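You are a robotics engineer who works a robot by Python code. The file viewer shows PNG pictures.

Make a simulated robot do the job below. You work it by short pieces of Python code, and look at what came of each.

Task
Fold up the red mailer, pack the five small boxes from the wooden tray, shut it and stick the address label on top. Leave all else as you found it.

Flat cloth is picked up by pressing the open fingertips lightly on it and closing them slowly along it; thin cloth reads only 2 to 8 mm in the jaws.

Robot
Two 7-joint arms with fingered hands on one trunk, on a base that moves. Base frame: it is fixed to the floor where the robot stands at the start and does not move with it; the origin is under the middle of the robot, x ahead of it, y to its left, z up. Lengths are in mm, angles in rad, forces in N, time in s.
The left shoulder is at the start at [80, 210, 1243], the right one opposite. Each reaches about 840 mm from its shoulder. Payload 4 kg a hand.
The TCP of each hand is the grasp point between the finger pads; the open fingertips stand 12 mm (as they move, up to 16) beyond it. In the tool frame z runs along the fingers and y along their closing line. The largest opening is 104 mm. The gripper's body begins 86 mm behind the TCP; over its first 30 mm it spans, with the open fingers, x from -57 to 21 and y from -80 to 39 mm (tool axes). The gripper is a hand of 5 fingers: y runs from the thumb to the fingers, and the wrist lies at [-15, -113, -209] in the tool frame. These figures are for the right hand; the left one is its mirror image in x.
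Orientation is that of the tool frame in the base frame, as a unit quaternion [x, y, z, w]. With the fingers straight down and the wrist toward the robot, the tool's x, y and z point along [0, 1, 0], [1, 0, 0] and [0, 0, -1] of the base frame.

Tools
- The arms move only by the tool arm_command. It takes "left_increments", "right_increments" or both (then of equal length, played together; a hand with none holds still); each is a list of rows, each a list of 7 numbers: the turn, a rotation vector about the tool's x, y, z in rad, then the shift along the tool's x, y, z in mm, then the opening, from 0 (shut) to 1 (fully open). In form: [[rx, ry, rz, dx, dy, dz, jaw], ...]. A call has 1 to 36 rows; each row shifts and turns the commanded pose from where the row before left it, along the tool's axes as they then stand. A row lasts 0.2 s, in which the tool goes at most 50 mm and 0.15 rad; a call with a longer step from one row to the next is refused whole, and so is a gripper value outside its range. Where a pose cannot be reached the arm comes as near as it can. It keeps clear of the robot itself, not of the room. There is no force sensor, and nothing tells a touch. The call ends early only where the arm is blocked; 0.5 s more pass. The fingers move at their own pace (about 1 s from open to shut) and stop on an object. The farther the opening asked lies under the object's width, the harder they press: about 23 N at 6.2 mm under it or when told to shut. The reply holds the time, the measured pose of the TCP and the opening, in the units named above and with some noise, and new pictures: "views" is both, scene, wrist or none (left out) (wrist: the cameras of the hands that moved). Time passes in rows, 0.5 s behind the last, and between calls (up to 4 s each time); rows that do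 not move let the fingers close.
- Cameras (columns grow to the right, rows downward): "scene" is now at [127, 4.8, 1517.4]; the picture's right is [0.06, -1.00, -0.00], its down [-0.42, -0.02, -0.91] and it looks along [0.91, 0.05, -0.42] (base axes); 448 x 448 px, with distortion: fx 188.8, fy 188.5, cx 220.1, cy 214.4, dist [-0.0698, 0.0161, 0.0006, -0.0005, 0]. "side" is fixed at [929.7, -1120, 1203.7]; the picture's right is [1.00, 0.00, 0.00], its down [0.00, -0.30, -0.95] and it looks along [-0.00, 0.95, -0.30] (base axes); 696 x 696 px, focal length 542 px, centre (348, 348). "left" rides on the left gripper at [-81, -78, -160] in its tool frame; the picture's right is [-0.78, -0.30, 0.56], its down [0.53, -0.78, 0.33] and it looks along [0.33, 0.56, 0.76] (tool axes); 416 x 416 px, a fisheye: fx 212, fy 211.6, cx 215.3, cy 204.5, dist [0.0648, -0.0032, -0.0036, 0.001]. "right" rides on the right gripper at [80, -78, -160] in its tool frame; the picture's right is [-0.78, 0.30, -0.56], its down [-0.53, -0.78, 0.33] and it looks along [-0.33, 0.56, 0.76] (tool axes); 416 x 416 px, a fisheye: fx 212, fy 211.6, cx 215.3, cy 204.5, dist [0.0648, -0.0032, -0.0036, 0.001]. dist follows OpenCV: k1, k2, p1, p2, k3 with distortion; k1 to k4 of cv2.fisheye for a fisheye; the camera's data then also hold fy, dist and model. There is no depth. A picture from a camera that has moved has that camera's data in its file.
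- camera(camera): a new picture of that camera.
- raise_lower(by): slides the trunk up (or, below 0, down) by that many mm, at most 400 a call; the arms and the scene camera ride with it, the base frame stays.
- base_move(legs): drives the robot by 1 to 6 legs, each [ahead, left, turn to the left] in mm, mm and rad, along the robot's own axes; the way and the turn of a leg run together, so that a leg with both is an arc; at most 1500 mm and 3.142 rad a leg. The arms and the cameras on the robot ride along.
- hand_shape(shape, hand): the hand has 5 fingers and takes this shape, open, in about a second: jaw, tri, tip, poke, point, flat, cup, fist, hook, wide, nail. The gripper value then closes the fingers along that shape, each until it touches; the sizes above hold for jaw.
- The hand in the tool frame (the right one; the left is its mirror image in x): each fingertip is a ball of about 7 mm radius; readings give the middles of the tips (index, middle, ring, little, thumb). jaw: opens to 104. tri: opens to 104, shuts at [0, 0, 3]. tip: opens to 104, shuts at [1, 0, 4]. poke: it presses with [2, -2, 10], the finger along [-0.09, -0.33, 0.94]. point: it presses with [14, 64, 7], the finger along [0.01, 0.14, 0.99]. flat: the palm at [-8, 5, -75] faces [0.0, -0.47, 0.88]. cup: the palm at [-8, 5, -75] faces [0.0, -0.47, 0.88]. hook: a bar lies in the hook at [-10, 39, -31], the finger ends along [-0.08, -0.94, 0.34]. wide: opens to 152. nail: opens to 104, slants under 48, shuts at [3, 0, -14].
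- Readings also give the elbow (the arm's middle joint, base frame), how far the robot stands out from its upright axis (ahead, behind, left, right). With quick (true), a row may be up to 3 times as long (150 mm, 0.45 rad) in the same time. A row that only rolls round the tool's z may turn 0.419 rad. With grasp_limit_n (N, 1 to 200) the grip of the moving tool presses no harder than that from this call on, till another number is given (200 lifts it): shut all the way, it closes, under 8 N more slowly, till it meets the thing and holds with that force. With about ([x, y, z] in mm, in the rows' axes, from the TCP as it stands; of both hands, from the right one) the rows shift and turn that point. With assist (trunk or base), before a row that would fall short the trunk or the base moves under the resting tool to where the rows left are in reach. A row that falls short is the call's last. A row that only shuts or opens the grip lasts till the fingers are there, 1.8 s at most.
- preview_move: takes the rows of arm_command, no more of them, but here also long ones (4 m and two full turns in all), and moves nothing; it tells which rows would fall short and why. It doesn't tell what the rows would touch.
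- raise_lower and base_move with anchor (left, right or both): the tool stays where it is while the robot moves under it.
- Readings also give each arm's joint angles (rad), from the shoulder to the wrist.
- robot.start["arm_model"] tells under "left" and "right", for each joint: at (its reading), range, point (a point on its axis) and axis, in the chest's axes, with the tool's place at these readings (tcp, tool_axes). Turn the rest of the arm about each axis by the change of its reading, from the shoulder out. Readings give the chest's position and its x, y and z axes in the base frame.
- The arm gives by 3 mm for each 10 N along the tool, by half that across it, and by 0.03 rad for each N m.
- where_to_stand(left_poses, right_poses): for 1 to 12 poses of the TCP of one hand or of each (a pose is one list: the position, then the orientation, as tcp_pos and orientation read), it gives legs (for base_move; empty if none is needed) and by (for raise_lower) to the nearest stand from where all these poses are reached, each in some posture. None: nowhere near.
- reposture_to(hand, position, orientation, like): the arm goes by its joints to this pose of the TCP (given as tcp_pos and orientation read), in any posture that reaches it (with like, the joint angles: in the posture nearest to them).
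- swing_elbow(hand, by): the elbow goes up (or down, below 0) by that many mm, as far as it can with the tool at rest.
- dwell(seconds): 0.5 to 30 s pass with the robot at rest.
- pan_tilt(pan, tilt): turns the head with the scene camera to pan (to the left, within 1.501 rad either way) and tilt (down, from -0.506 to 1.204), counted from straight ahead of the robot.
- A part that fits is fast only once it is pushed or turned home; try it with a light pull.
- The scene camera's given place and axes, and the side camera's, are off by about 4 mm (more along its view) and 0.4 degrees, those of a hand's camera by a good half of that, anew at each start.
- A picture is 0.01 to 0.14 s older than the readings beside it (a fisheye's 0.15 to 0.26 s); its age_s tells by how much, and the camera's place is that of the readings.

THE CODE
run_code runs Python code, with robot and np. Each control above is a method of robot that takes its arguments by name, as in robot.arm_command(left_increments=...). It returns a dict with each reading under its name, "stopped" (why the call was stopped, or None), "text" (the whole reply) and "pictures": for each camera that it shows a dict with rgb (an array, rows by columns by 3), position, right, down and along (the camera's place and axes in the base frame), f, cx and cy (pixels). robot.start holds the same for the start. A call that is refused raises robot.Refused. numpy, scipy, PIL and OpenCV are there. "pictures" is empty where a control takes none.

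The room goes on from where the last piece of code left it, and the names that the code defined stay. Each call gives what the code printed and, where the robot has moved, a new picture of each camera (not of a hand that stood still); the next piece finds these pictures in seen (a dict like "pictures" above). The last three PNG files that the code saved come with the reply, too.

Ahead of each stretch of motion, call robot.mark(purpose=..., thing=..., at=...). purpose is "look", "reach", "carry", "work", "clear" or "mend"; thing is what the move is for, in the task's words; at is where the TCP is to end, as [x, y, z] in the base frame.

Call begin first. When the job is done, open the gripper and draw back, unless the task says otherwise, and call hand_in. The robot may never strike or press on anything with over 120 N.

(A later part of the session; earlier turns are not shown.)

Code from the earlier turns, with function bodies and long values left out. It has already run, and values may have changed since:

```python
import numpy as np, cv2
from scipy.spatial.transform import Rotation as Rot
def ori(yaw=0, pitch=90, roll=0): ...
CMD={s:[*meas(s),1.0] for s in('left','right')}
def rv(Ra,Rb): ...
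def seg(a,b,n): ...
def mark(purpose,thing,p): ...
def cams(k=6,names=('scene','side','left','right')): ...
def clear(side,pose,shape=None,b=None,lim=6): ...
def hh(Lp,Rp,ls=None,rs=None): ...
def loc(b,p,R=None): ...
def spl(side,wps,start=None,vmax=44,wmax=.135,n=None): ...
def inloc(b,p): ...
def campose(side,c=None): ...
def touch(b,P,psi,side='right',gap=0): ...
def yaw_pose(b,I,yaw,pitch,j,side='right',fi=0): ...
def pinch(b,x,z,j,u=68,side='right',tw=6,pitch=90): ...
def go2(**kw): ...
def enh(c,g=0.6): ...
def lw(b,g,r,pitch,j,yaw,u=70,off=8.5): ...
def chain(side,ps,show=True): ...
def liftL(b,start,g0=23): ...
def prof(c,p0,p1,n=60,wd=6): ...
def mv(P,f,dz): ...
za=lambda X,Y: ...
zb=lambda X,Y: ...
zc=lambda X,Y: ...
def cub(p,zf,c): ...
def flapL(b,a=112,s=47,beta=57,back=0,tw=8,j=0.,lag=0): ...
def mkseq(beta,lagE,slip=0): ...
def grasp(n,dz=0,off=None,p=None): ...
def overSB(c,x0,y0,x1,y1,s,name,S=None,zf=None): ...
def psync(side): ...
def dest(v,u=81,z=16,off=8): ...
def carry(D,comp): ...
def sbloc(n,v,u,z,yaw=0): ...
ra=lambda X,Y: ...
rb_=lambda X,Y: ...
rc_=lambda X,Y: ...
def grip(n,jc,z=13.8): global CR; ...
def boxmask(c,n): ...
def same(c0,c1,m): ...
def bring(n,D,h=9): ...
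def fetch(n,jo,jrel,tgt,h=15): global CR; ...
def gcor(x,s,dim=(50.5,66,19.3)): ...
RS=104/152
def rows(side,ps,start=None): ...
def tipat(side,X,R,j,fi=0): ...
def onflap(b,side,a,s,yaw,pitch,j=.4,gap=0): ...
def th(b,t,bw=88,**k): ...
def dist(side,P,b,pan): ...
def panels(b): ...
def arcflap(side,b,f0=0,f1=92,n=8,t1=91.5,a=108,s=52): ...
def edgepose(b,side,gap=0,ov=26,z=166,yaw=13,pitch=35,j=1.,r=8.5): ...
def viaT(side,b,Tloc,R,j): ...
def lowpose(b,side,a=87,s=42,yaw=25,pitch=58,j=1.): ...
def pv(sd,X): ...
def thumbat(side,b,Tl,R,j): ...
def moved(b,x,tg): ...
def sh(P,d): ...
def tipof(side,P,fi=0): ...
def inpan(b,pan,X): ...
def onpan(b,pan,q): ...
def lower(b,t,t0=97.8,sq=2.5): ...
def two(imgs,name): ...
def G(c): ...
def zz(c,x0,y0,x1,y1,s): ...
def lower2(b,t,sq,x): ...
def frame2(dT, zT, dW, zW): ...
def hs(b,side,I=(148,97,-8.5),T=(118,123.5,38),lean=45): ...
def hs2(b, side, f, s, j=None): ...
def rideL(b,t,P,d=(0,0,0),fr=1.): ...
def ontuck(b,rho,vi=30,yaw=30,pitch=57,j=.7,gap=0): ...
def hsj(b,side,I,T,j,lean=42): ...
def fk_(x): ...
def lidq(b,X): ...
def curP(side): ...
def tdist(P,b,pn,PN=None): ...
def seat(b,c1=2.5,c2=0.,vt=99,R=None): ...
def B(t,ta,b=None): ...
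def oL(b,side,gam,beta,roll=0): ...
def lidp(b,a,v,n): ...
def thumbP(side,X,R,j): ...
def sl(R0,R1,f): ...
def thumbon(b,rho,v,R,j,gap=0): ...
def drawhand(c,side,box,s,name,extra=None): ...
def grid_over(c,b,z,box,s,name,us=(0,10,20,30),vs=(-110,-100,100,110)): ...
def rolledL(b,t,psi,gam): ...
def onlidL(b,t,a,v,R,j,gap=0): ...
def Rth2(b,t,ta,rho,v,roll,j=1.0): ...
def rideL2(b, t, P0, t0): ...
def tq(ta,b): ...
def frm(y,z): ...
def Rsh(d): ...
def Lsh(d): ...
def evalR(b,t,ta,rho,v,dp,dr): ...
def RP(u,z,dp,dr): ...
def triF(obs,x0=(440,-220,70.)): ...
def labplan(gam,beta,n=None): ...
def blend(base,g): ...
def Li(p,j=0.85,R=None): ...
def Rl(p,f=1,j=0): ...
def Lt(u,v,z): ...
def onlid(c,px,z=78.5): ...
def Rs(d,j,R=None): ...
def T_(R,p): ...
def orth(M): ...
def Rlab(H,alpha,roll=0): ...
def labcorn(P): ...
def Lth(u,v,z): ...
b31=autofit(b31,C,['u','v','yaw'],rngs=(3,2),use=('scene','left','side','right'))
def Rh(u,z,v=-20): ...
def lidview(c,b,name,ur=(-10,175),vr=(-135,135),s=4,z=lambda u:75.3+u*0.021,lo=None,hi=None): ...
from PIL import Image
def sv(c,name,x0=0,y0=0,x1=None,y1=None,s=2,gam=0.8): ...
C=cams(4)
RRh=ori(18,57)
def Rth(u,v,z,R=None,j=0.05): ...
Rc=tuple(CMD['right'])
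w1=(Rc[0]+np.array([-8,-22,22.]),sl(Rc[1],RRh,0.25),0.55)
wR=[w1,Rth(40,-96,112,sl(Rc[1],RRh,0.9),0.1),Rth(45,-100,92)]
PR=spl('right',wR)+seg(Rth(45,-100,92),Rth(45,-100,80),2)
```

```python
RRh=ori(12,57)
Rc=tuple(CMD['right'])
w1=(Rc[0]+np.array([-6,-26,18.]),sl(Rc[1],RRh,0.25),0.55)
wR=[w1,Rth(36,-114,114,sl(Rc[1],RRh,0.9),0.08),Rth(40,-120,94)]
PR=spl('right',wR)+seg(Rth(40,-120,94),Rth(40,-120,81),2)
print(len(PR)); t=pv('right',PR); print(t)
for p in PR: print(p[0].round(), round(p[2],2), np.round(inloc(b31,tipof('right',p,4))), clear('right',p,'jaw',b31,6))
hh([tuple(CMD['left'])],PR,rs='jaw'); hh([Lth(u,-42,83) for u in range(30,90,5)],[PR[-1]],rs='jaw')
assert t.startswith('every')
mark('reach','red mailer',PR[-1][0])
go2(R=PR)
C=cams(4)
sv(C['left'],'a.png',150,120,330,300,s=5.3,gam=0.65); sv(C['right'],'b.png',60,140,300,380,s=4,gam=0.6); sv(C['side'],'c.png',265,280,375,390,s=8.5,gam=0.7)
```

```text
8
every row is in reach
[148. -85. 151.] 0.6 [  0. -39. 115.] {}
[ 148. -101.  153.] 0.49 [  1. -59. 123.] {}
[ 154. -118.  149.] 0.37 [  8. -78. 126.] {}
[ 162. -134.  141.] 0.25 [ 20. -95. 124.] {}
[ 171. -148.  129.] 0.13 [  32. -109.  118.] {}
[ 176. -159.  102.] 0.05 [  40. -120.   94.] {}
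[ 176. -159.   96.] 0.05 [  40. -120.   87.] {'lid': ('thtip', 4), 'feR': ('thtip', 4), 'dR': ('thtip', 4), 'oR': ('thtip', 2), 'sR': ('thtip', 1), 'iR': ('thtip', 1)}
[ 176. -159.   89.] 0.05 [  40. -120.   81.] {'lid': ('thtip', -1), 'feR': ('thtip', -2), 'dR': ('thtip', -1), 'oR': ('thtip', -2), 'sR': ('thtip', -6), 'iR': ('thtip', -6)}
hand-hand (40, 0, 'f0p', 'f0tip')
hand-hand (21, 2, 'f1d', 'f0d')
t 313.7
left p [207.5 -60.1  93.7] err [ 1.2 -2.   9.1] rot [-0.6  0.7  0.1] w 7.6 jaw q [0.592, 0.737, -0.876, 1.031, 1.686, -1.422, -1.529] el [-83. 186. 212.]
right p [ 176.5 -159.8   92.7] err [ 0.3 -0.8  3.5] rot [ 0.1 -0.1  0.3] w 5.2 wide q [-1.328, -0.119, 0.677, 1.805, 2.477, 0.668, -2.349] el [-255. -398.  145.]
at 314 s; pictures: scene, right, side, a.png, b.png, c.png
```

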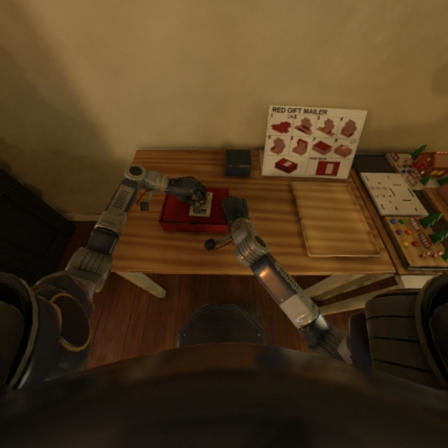

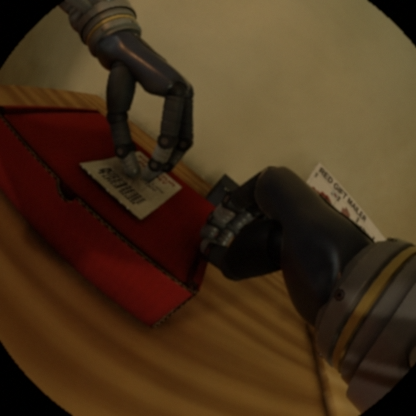

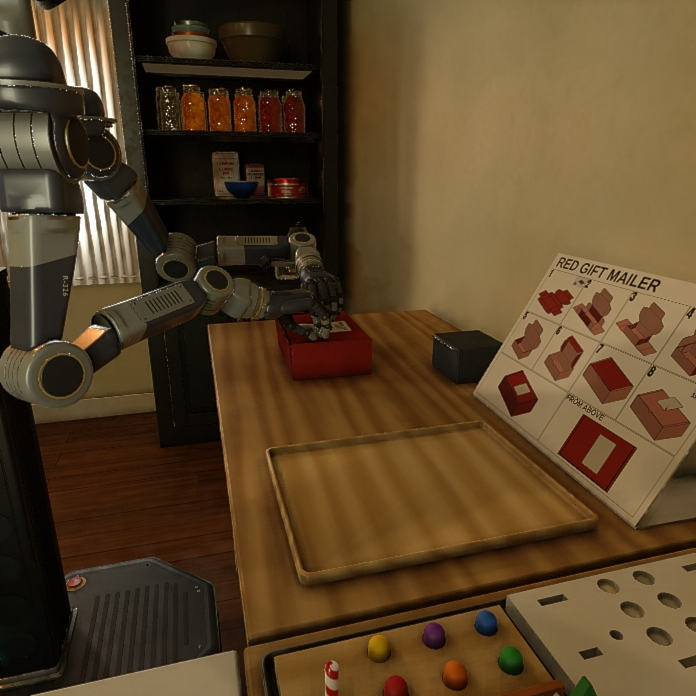

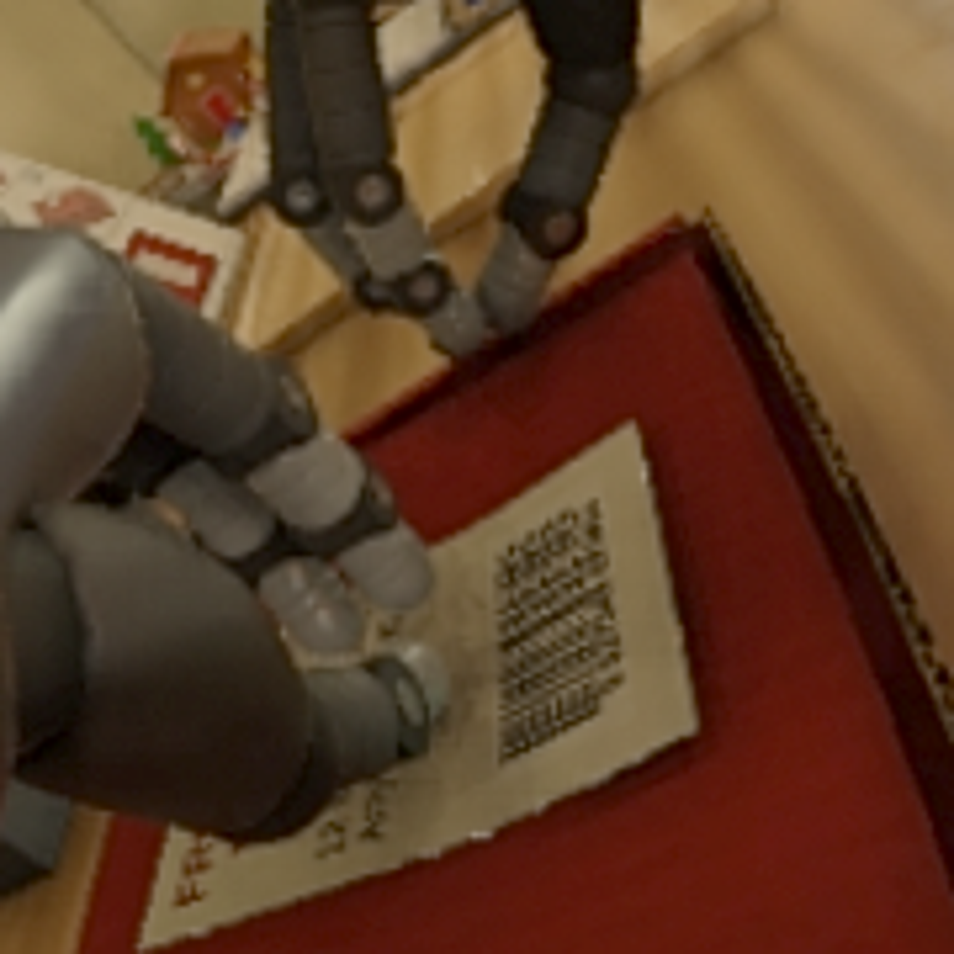

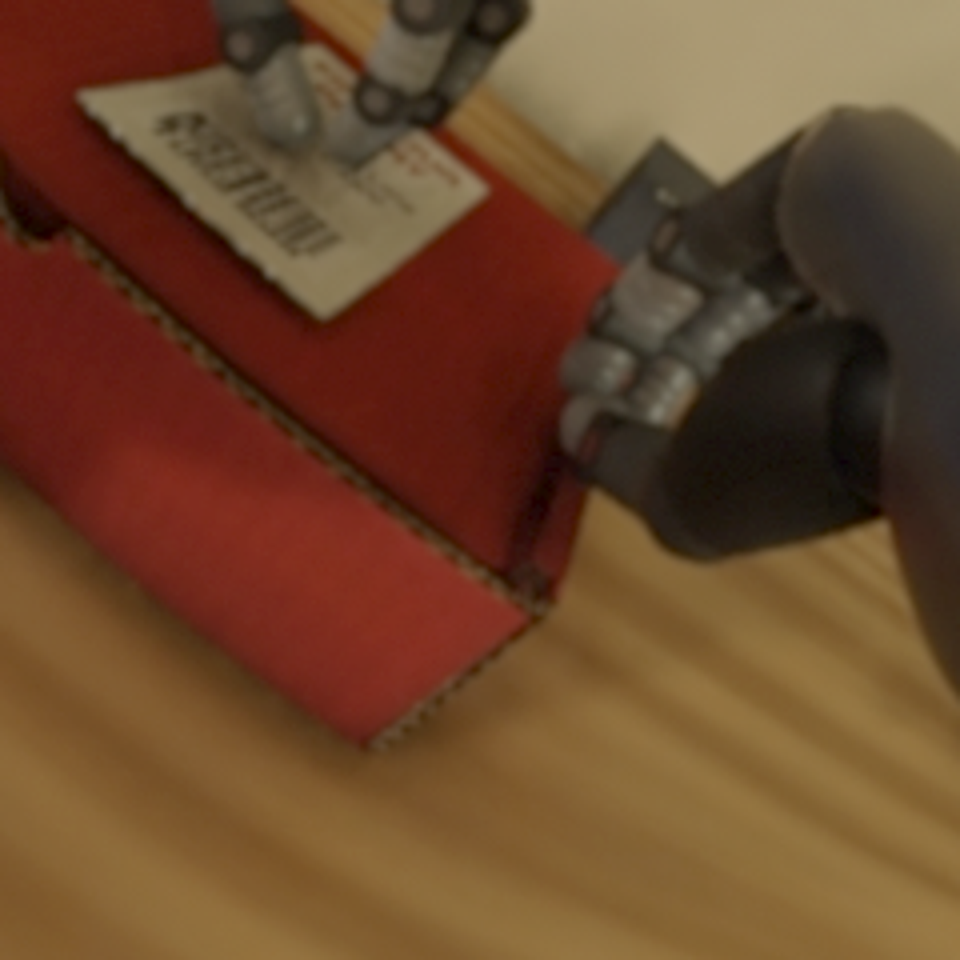

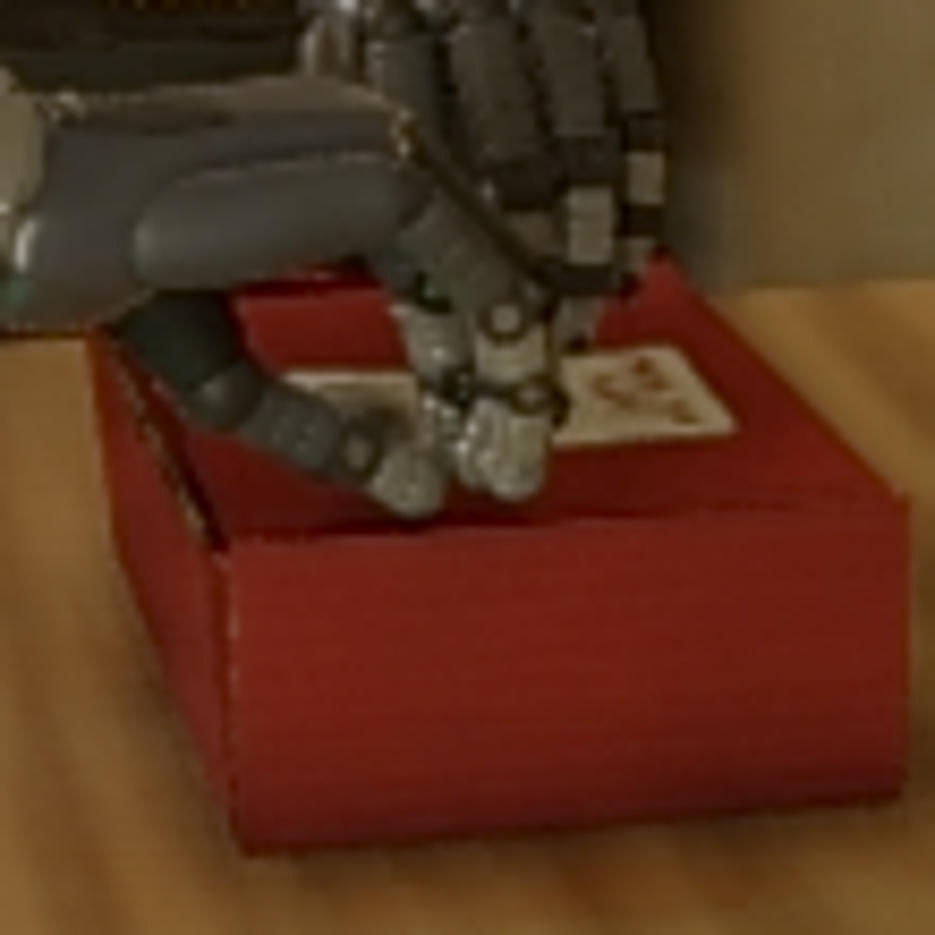

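```python
def zl(u): return 82.6+0.03*(u-72)
PL=seg(CMD['left'],Lth(72,-8,zl(72)),1)+seg(Lth(72,-8,zl(72)),Lth(32,-12,zl(32)),6)
PR=seg(CMD['right'],Rth(40,-120,78),1)
mark('work','address label',PL[-1][0])
go2(L=PL,R=PR)
C=cams(4)
lidview(C['left'],b31,'a.png'); sv(C['right'],'b.png',60,140,300,380,s=4,gam=0.6); sv(C['side'],'c.png',265,280,375,390,s=8.5,gam=0.7)
```

```text
t 315.6
left p [169.4 -61.4  94.9] err [ 3.2 -1.1  5.9] rot [-0.4  0.6  0.1] w 6.9 jaw q [0.709, 0.616, -0.909, 1.234, 1.6, -1.449, -1.454] el [-120.  187.  190.]
right p [ 178.2 -156.8   95.3] err [2.1 2.3 9.1] rot [-0.6  0.1  0.2] w 5.8 wide q [-1.325, -0.119, 0.679, 1.808, 2.475, 0.66, -2.351] el [-257. -399.  147.]
at 316 s; pictures: scene, left, side, a.png, b.png, c.png
```

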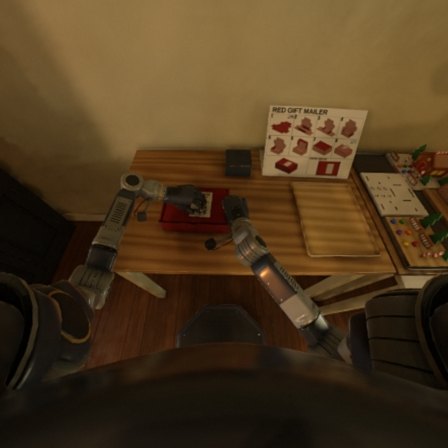

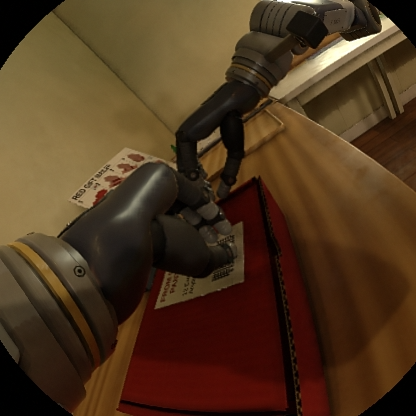

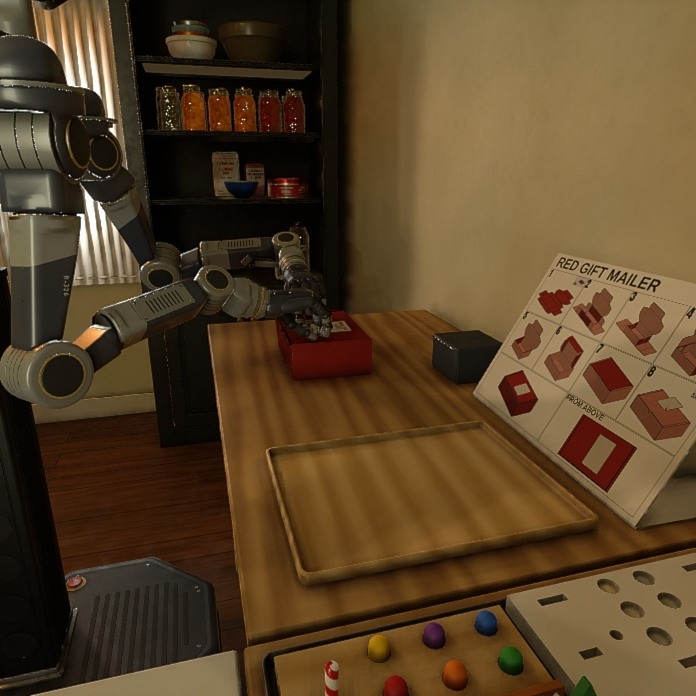

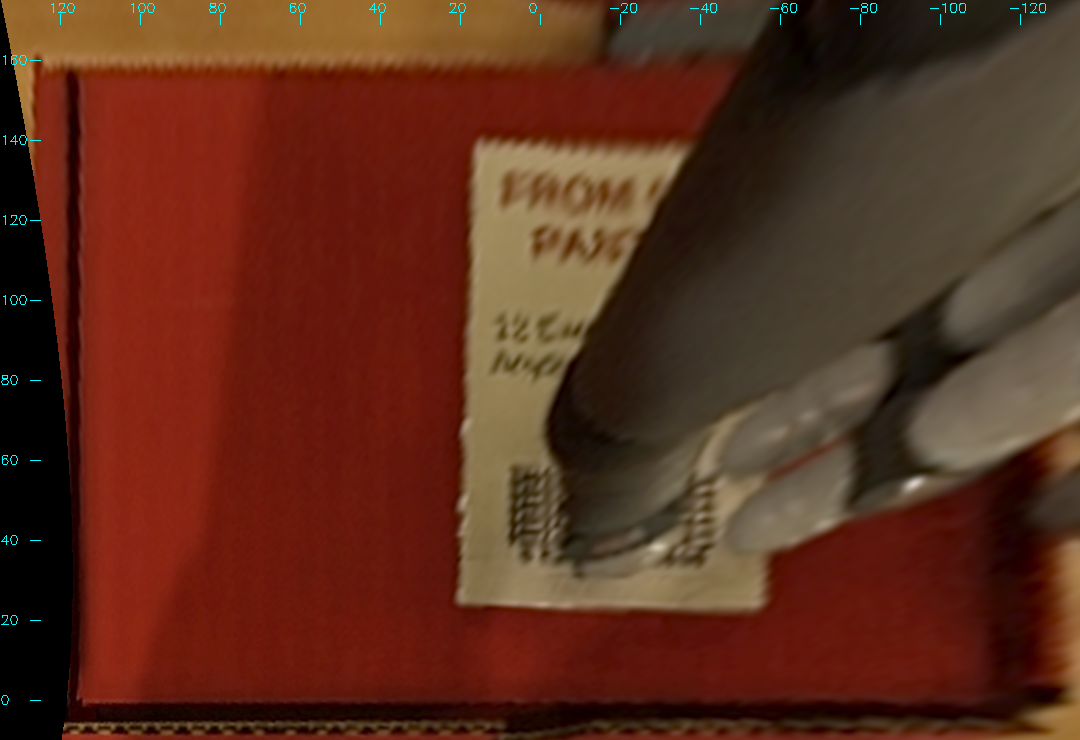

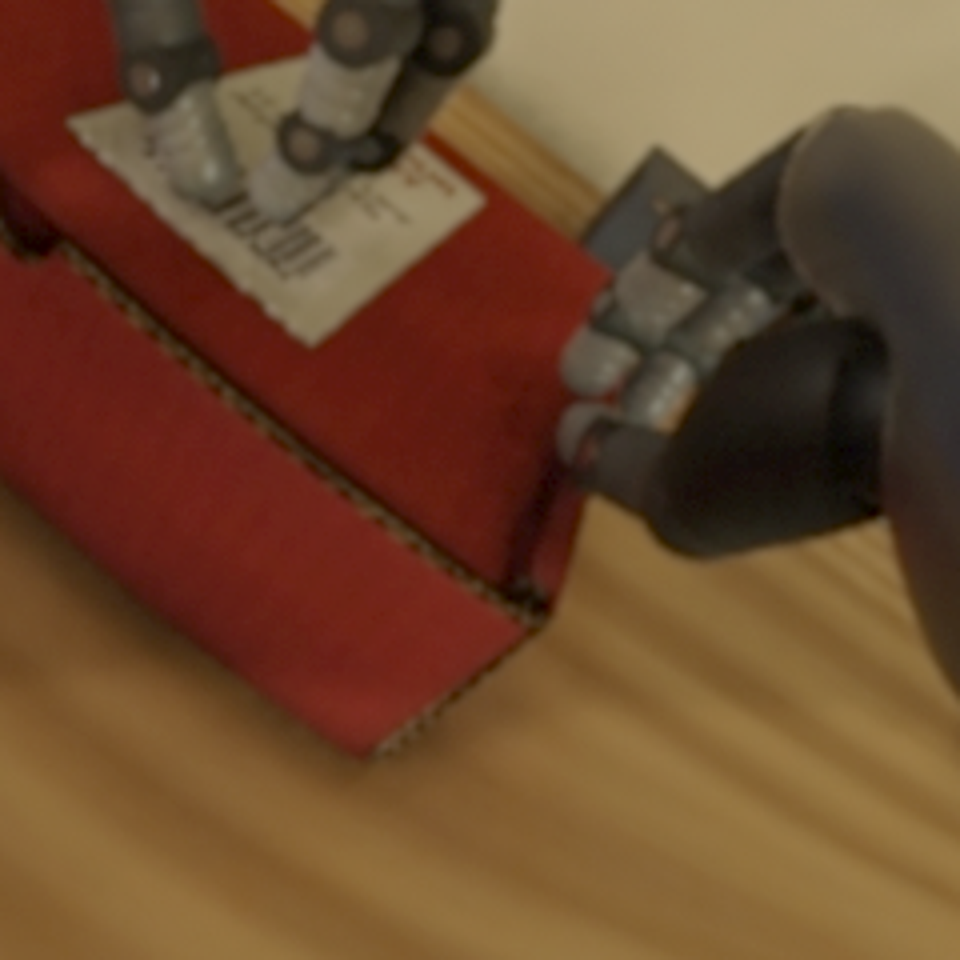

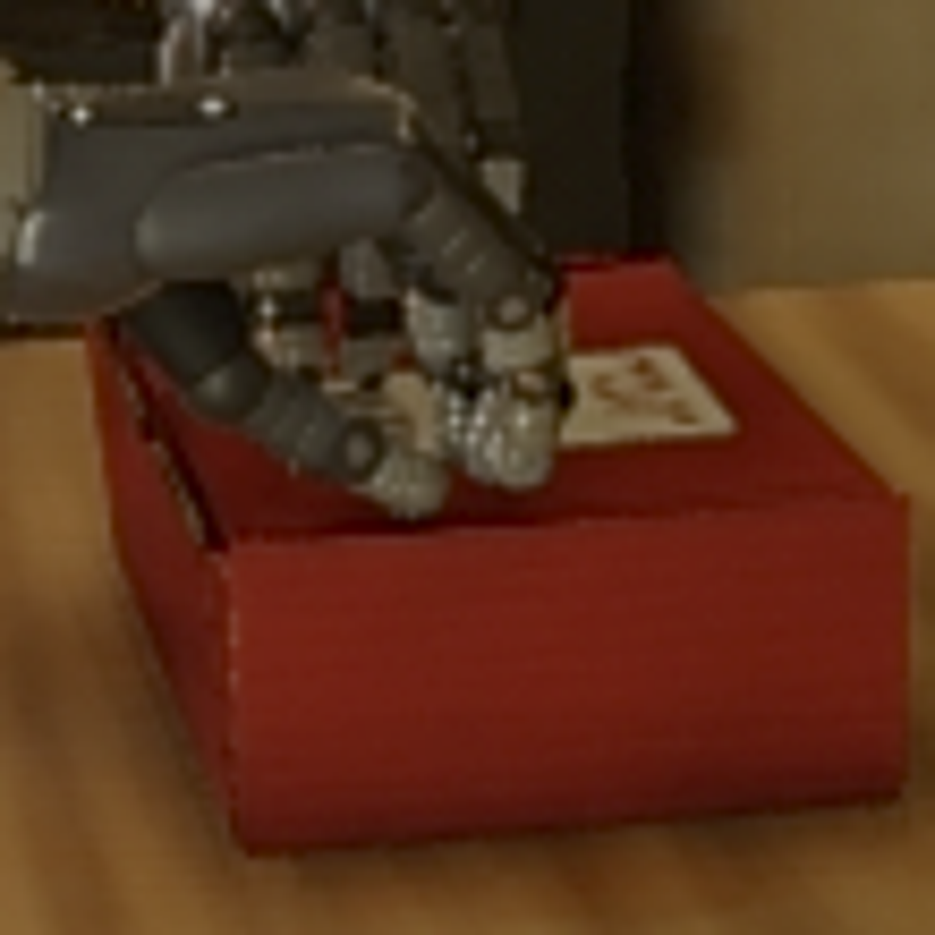

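```python
Lz=lambda u,v: Lth(u,v,zl(u)+0.3)
pts=[(32,-12),(32,-32),(38,-38),(130,-38),(136,-32),(136,-7),(130,-1),(31,-1)]
pts=np.array(pts,float); d=np.r_[0,np.cumsum(np.linalg.norm(np.diff(pts,axis=0),axis=1))]
ss=np.linspace(0,d[-1],33)[1:]
PL=[Lz(np.interp(s_,d,pts[:,0]),np.interp(s_,d,pts[:,1])) for s_ in ss]
t=pv('left',PL); print(t, d[-1]); hh(PL,[tuple(CMD['right'])],rs='jaw')
assert t.startswith('every')
mark('work','address label',PL[-1][0])
go2(L=PL)
C=cams(4)
lidview(C['left'],b31,'a.png'); sv(C['right'],'b.png',60,140,300,380,s=4,gam=0.6); sv(C['side'],'c.png',265,280,375,390,s=8.5,gam=0.7)
```

```text
every row is in reach 261.4558441227157
hand-hand (26, 3, 'f1d', 'f0d')
t 322.5
left p [166.6 -50.6  92.8] err [ 0.9 -1.4  3.5] rot [-0.2  0.4  0. ] w 6.8 jaw q [0.74, 0.616, -0.923, 1.232, 1.611, -1.464, -1.466] el [-122.  190.  189.]
right p [ 176.6 -158.7   95.8] err [0.5 0.3 9.6] rot [-0.5  0.2  0.3] w 6.4 wide q [-1.326, -0.117, 0.677, 1.812, 2.477, 0.661, -2.353] el [-258. -397.  144.]
at 322 s; pictures: scene, left, side, a.png, b.png, c.png
```

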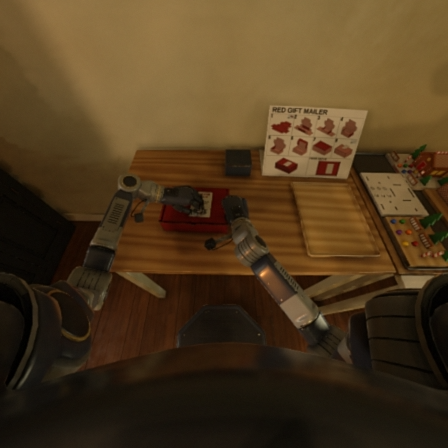

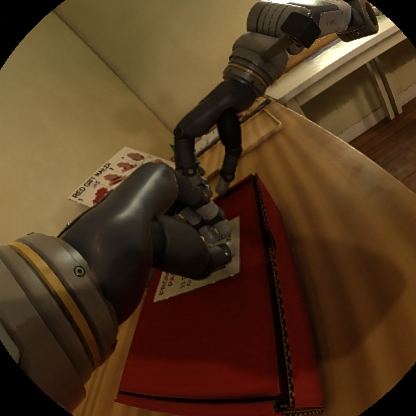

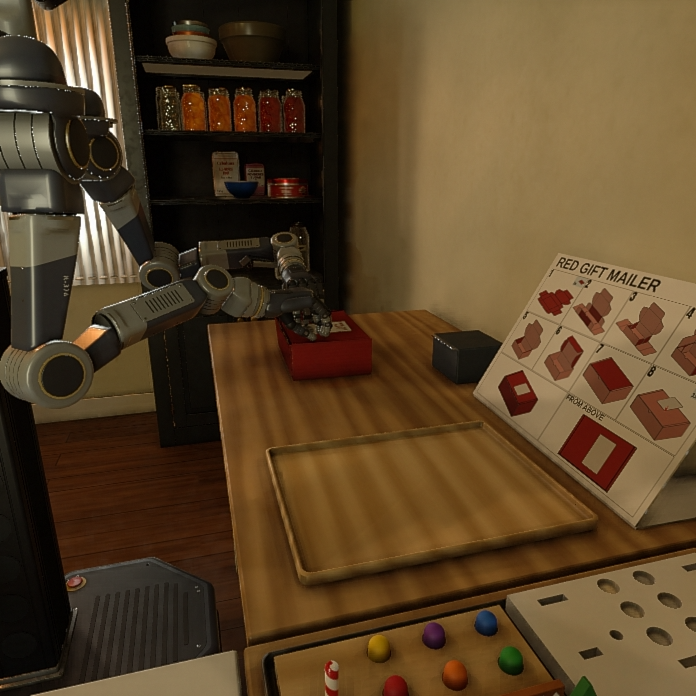

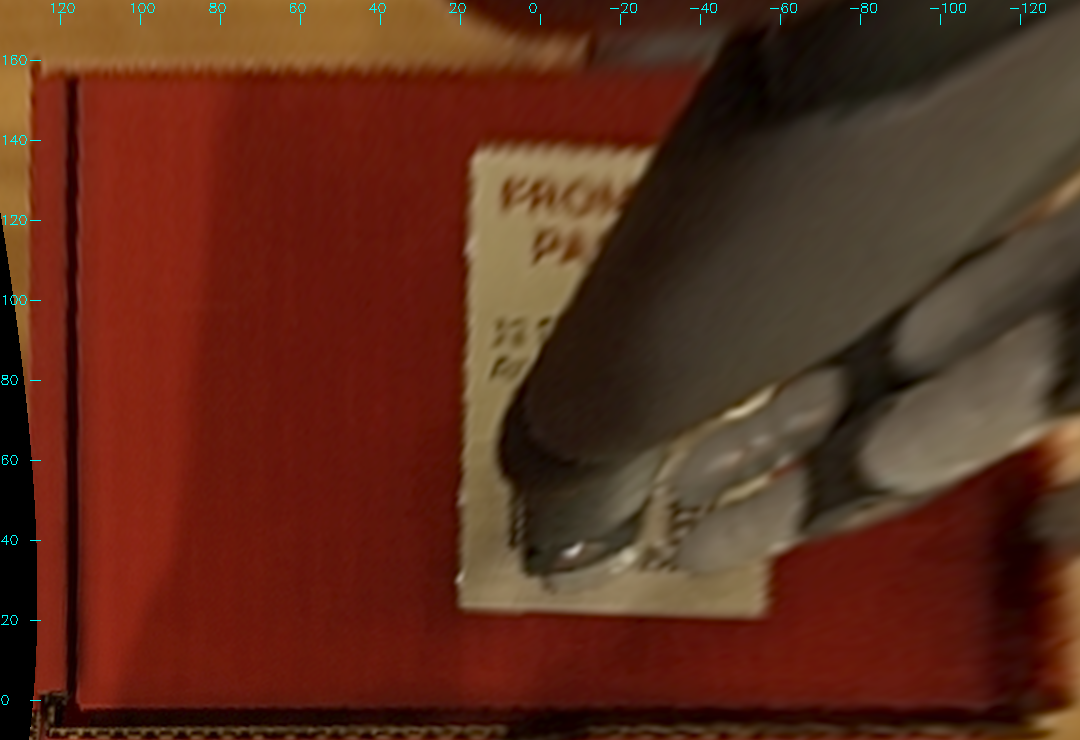

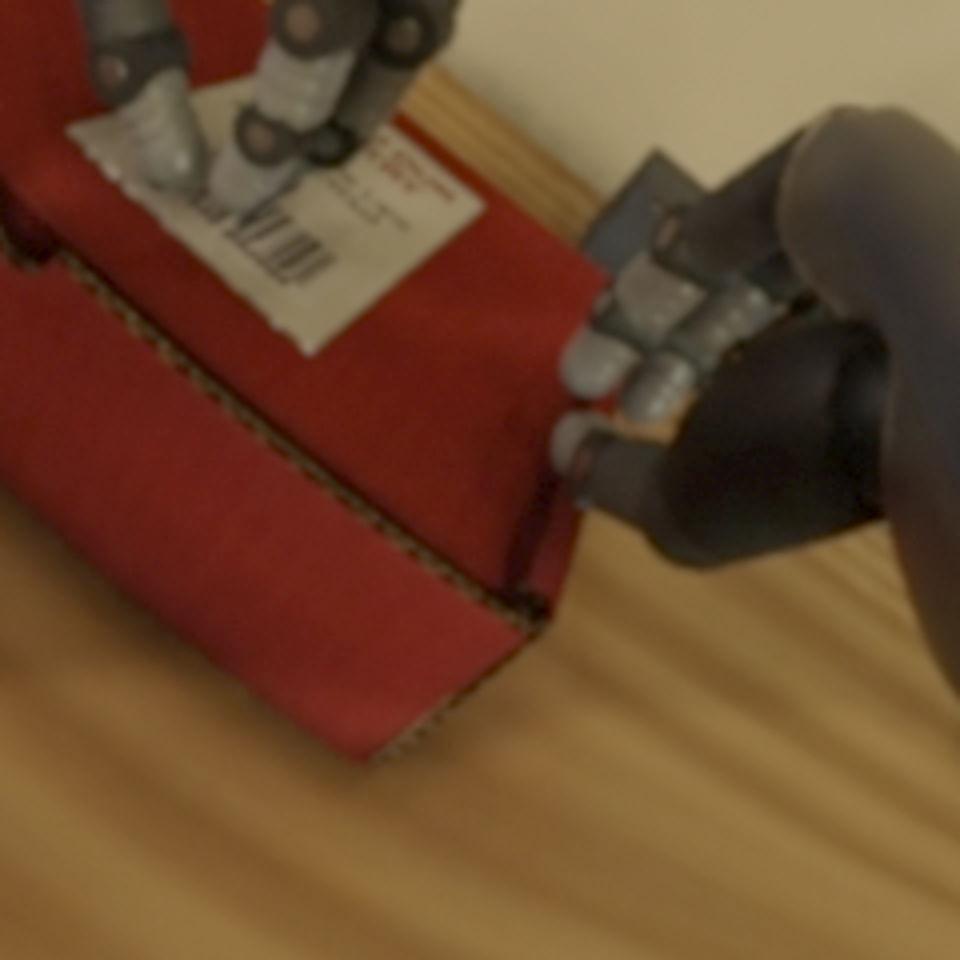

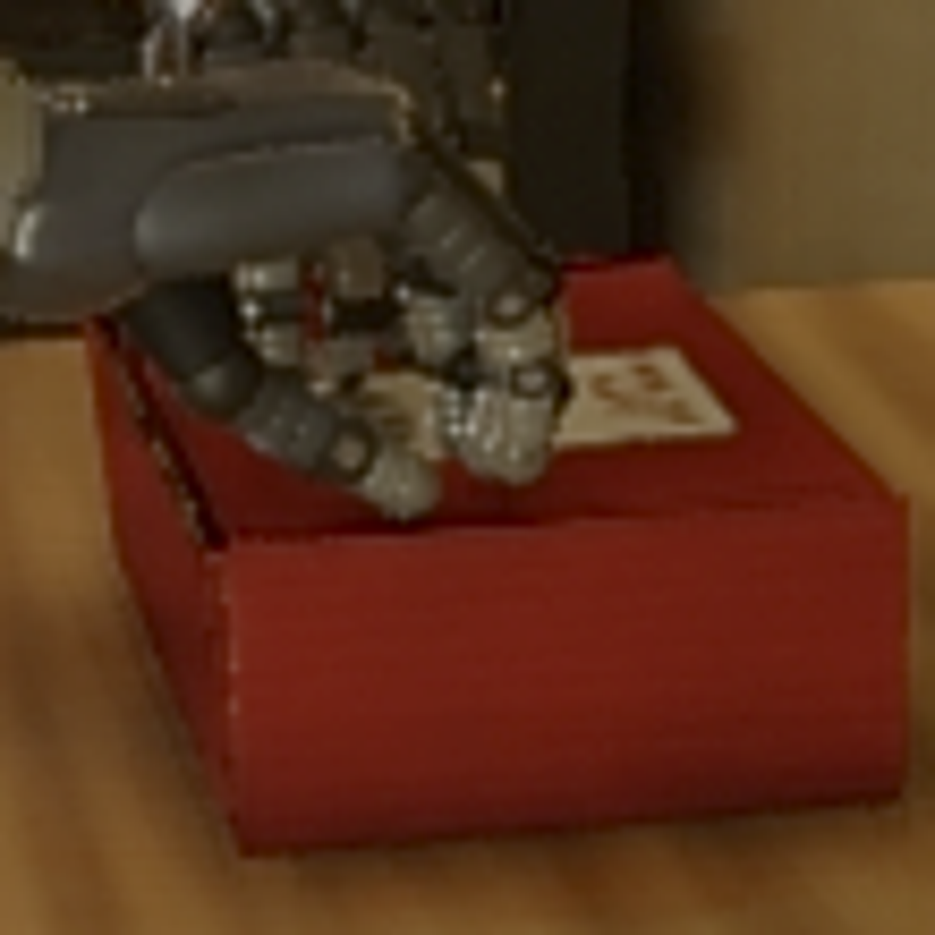

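```python
Lc=tuple(CMD['left'])
w1=(Lc[0]+np.array([0,2,16.]),Lc[1],0.05); w2=(Lc[0]+np.array([8,30,62.]),Lc[1],0.3)
PL=seg(Lc,w1,1)+seg(w1,w2,2)
t=pv('left',PL); print(t); print([clear('left',p,'jaw',b31,6) for p in PL])
assert t.startswith('every')
mark('clear','address label',PL[-1][0])
go2(L=PL)
C=cams(6)
lidview(C['left'],b31,'a.png'); sv(C['right'],'b.png',30,130,270,370,s=4,gam=0.6); sv(C['left'],'c.png',110,170,350,410,s=4,gam=0.65)
```

```text
every row is in reach
[{}, {}, {}]
t 323.6
left p [174.  -21.5 151.9] err [ 0.3 -2.3  0.6] rot [-0.2  0.3  0.1] w 30.3 jaw q [0.761, 0.721, -0.857, 1.288, 1.662, -1.566, -1.347] el [-104.  210.  208.]
right p [ 176.5 -158.2   95.8] err [0.4 0.8 9.6] rot [-0.6  0.1  0.2] w 5.9 wide q [-1.326, -0.119, 0.677, 1.813, 2.478, 0.663, -2.353] el [-258. -396.  143.]
at 324 s; pictures: scene, left, side, a.png, b.png, c.png
```

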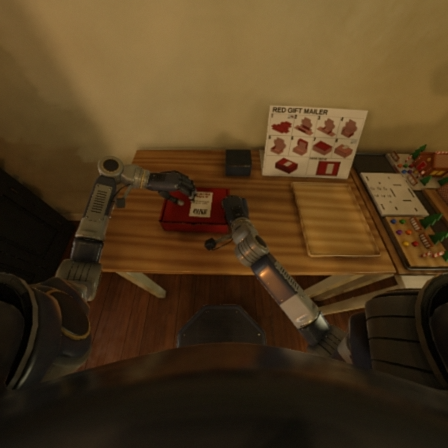

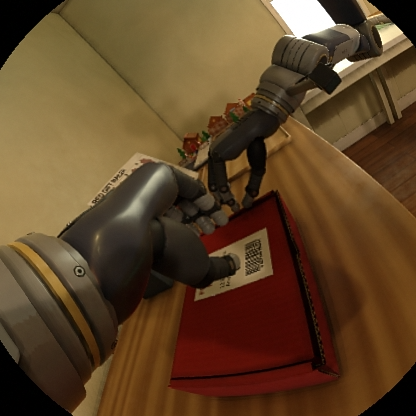

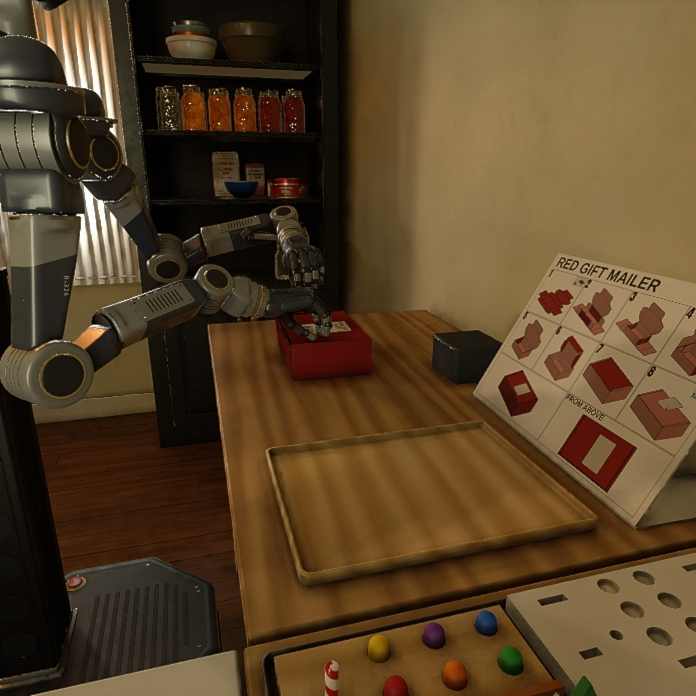

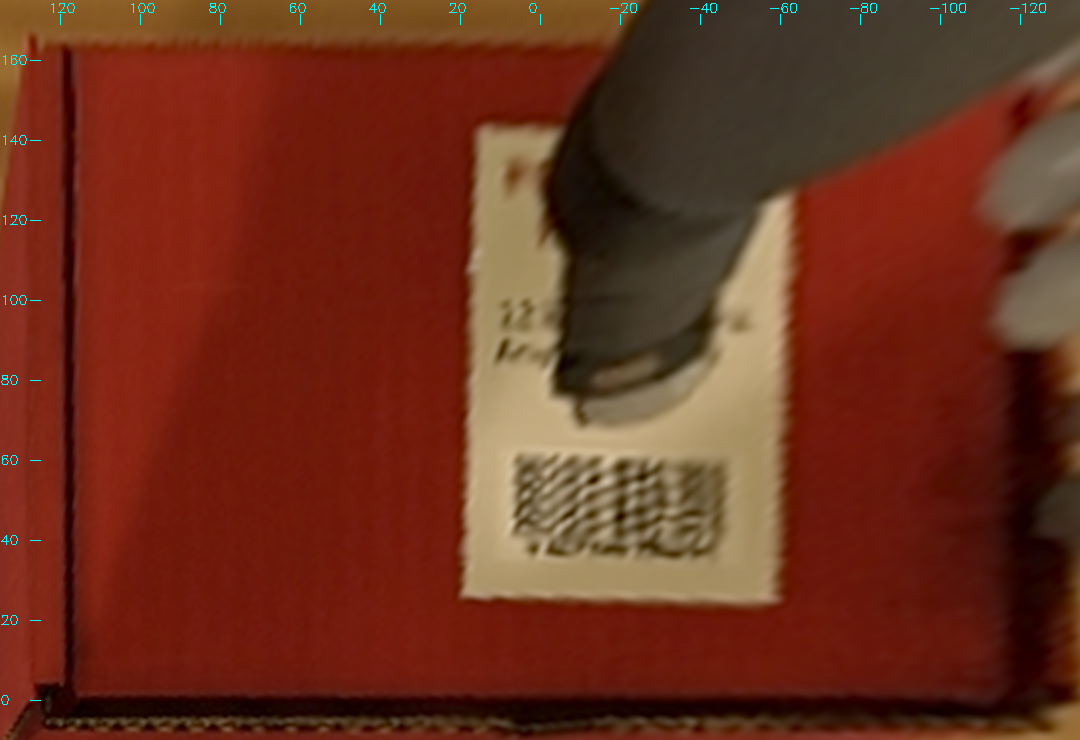

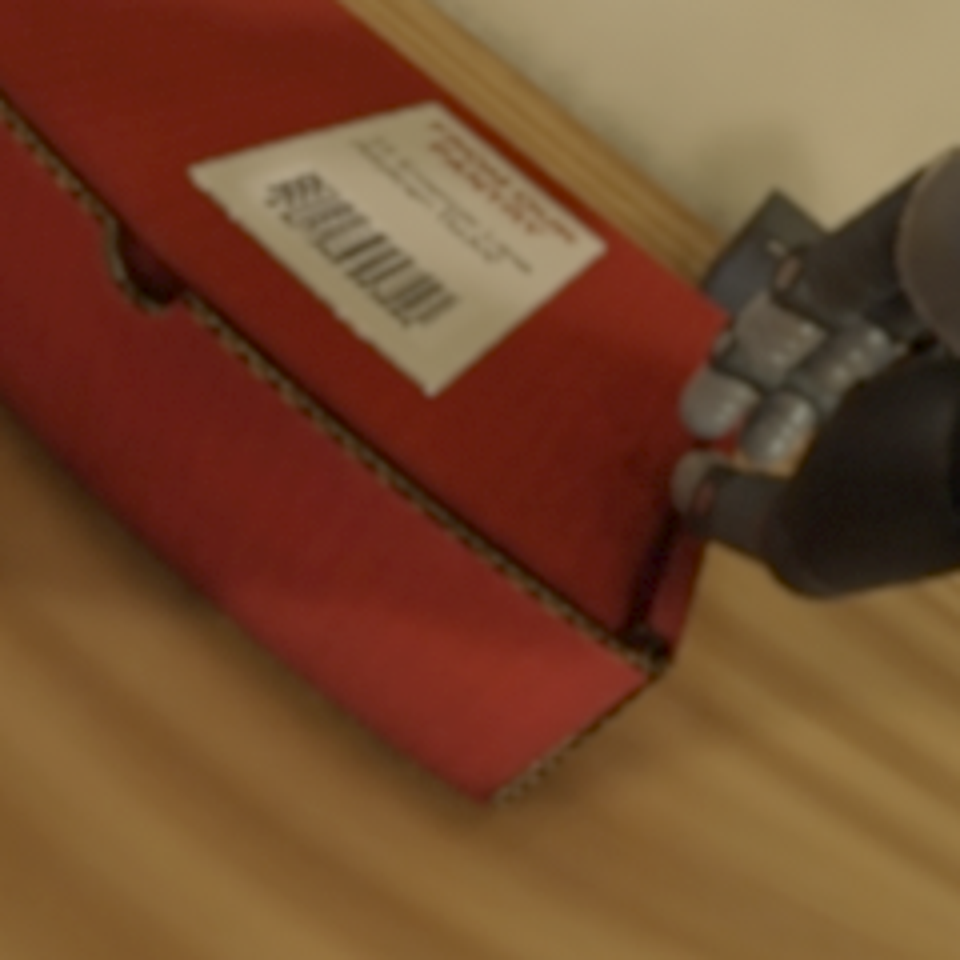

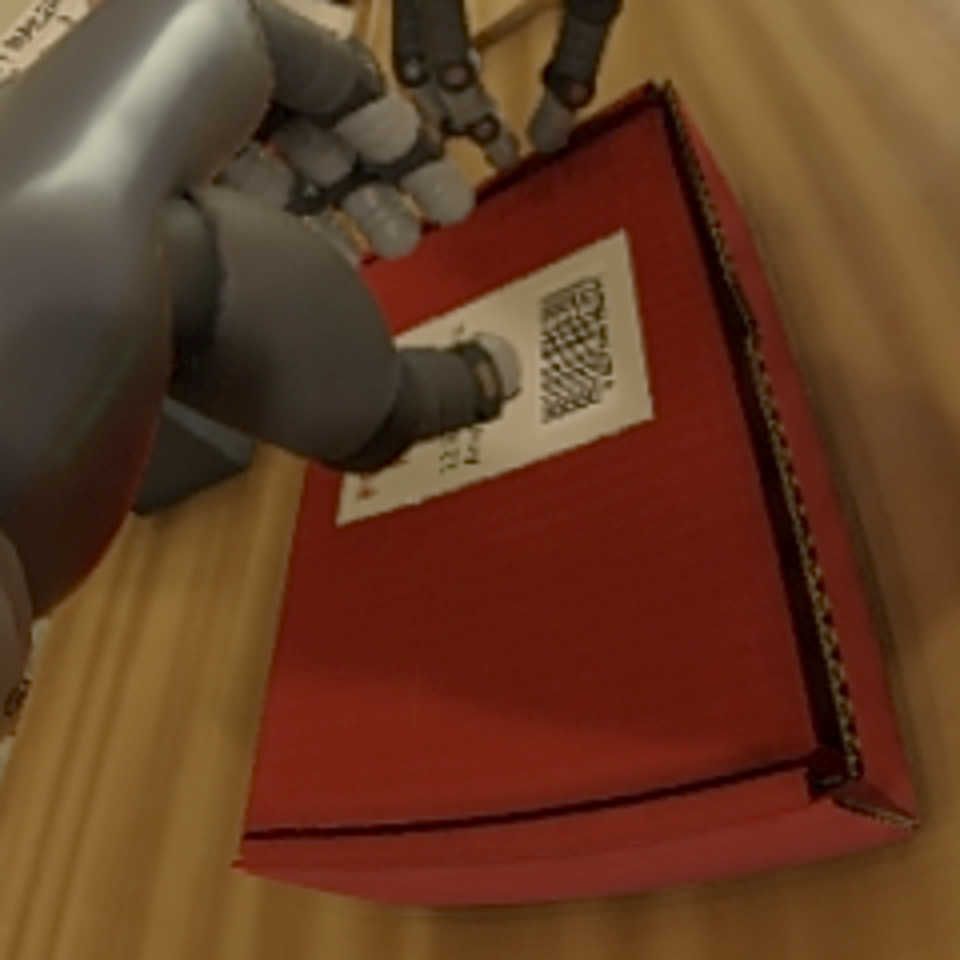

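```python
Rc=tuple(CMD['right']); Lc=tuple(CMD['left'])
r1=(Rc[0]+np.array([-1,-2,22.]),Rc[1],0.05)
PR=seg(Rc,r1,1)+spl('right',[(Rc[0]+np.array([-12,-22,70.]),sl(Rc[1],ori(22,42),0.3),0.4),(np.array([95,-250,235.]),ori(22,42),1/RS)],start=r1,vmax=40)
PL=spl('left',[(np.array([135,75,225.]),sl(Lc[1],ori(-55,45),0.6),0.75),(np.array([95,135,245.]),ori(-55,45),1.0)],vmax=40,n=len(PR))
tr=pv('right',PR); tl=pv('left',PL); print(len(PR),len(PL),tr,tl)
print([clear('right',(p[0],p[1],min(p[2],1)),'jaw',b31,12) for p in PR]); print([clear('left',p,'jaw',b31,12) for p in PL])
hh(PL,[(p[0],p[1],min(p[2],1)) for p in PR],rs='jaw')
print(Rot.from_matrix(Lc[1]).as_rotvec(), np.degrees(np.linalg.norm(rv(Lc[1],ori(-55,45)))))
for p in PR: print(p[0].round(),round(p[2],2))
```

```text
6 6 every row is in reach every row is in reach
[{}, {}, {}, {}, {}, {}]
[{}, {}, {}, {}, {}, {}]
hand-hand (118, 0, 'f0tip', 'f0p')
[2.65 0.03 0.01] 37.53147524158721
[ 175. -161.  108.] 0.05
[ 169. -174.  142.] 0.28
[ 157. -190.  171.] 0.57
[ 140. -209.  197.] 0.89
[ 119. -229.  219.] 1.18
[  95. -250.  235.] 1.46
at 324 s; pictures: scene, side
```

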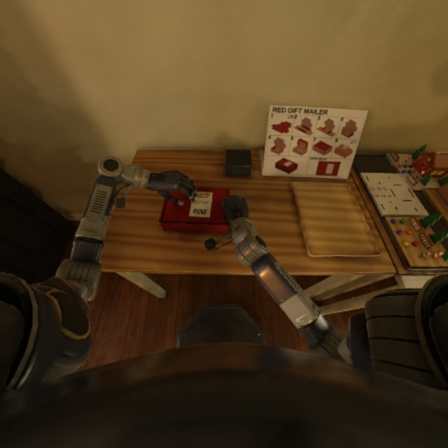

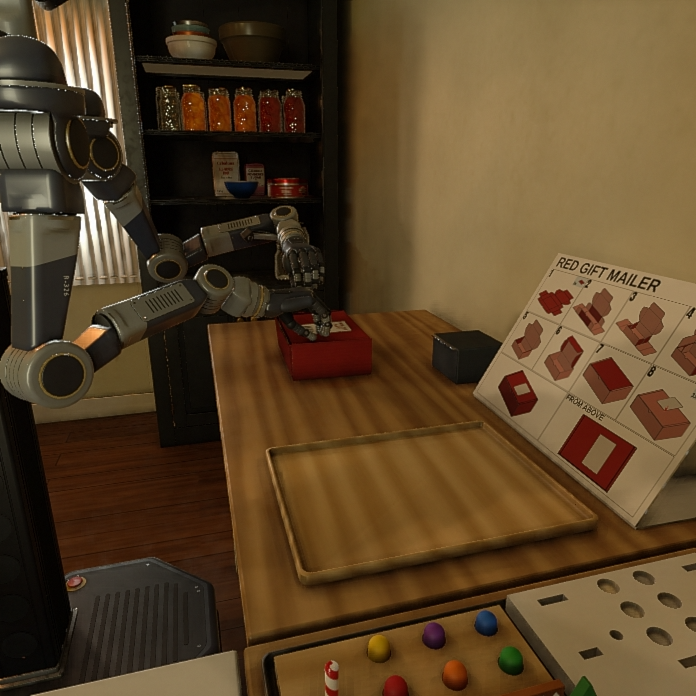

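```python
mark('clear','red mailer',PR[-1][0])
go2(L=PL,R=PR)
C=cams(6)
sv(C['scene'],'a.png',120,90,420,300,s=3.3,gam=0.7); sv(C['side'],'b.png',265,290,385,390,s=8,gam=0.7)
Image.fromarray(np.hstack([np.asarray(C['left']['rgb']),np.asarray(C['right']['rgb'])]).astype(np.uint8)).resize((1664,832),Image.BICUBIC).save('c.png')
```

```text
t 326.1
left p [ 92.6 132.7 243.9] err [-2.4 -2.3 -1.1] rot [-0.2 -0.1  0.1] w 99.1 jaw q [1.401, 0.382, -0.62, 1.751, 1.738, -1.714, -1.101] el [-227.  164.  156.]
right p [  97.4 -249.9  238.6] err [2.4 0.1 3.6] rot [0.4 0.1 0.4] w 151.9 wide q [-1.222, -0.805, 0.696, 2.374, 2.555, 0.429, -2.072] el [-322. -561.  243.]
at 326 s; pictures: scene, right, left, side, a.png, b.png, c.png
```

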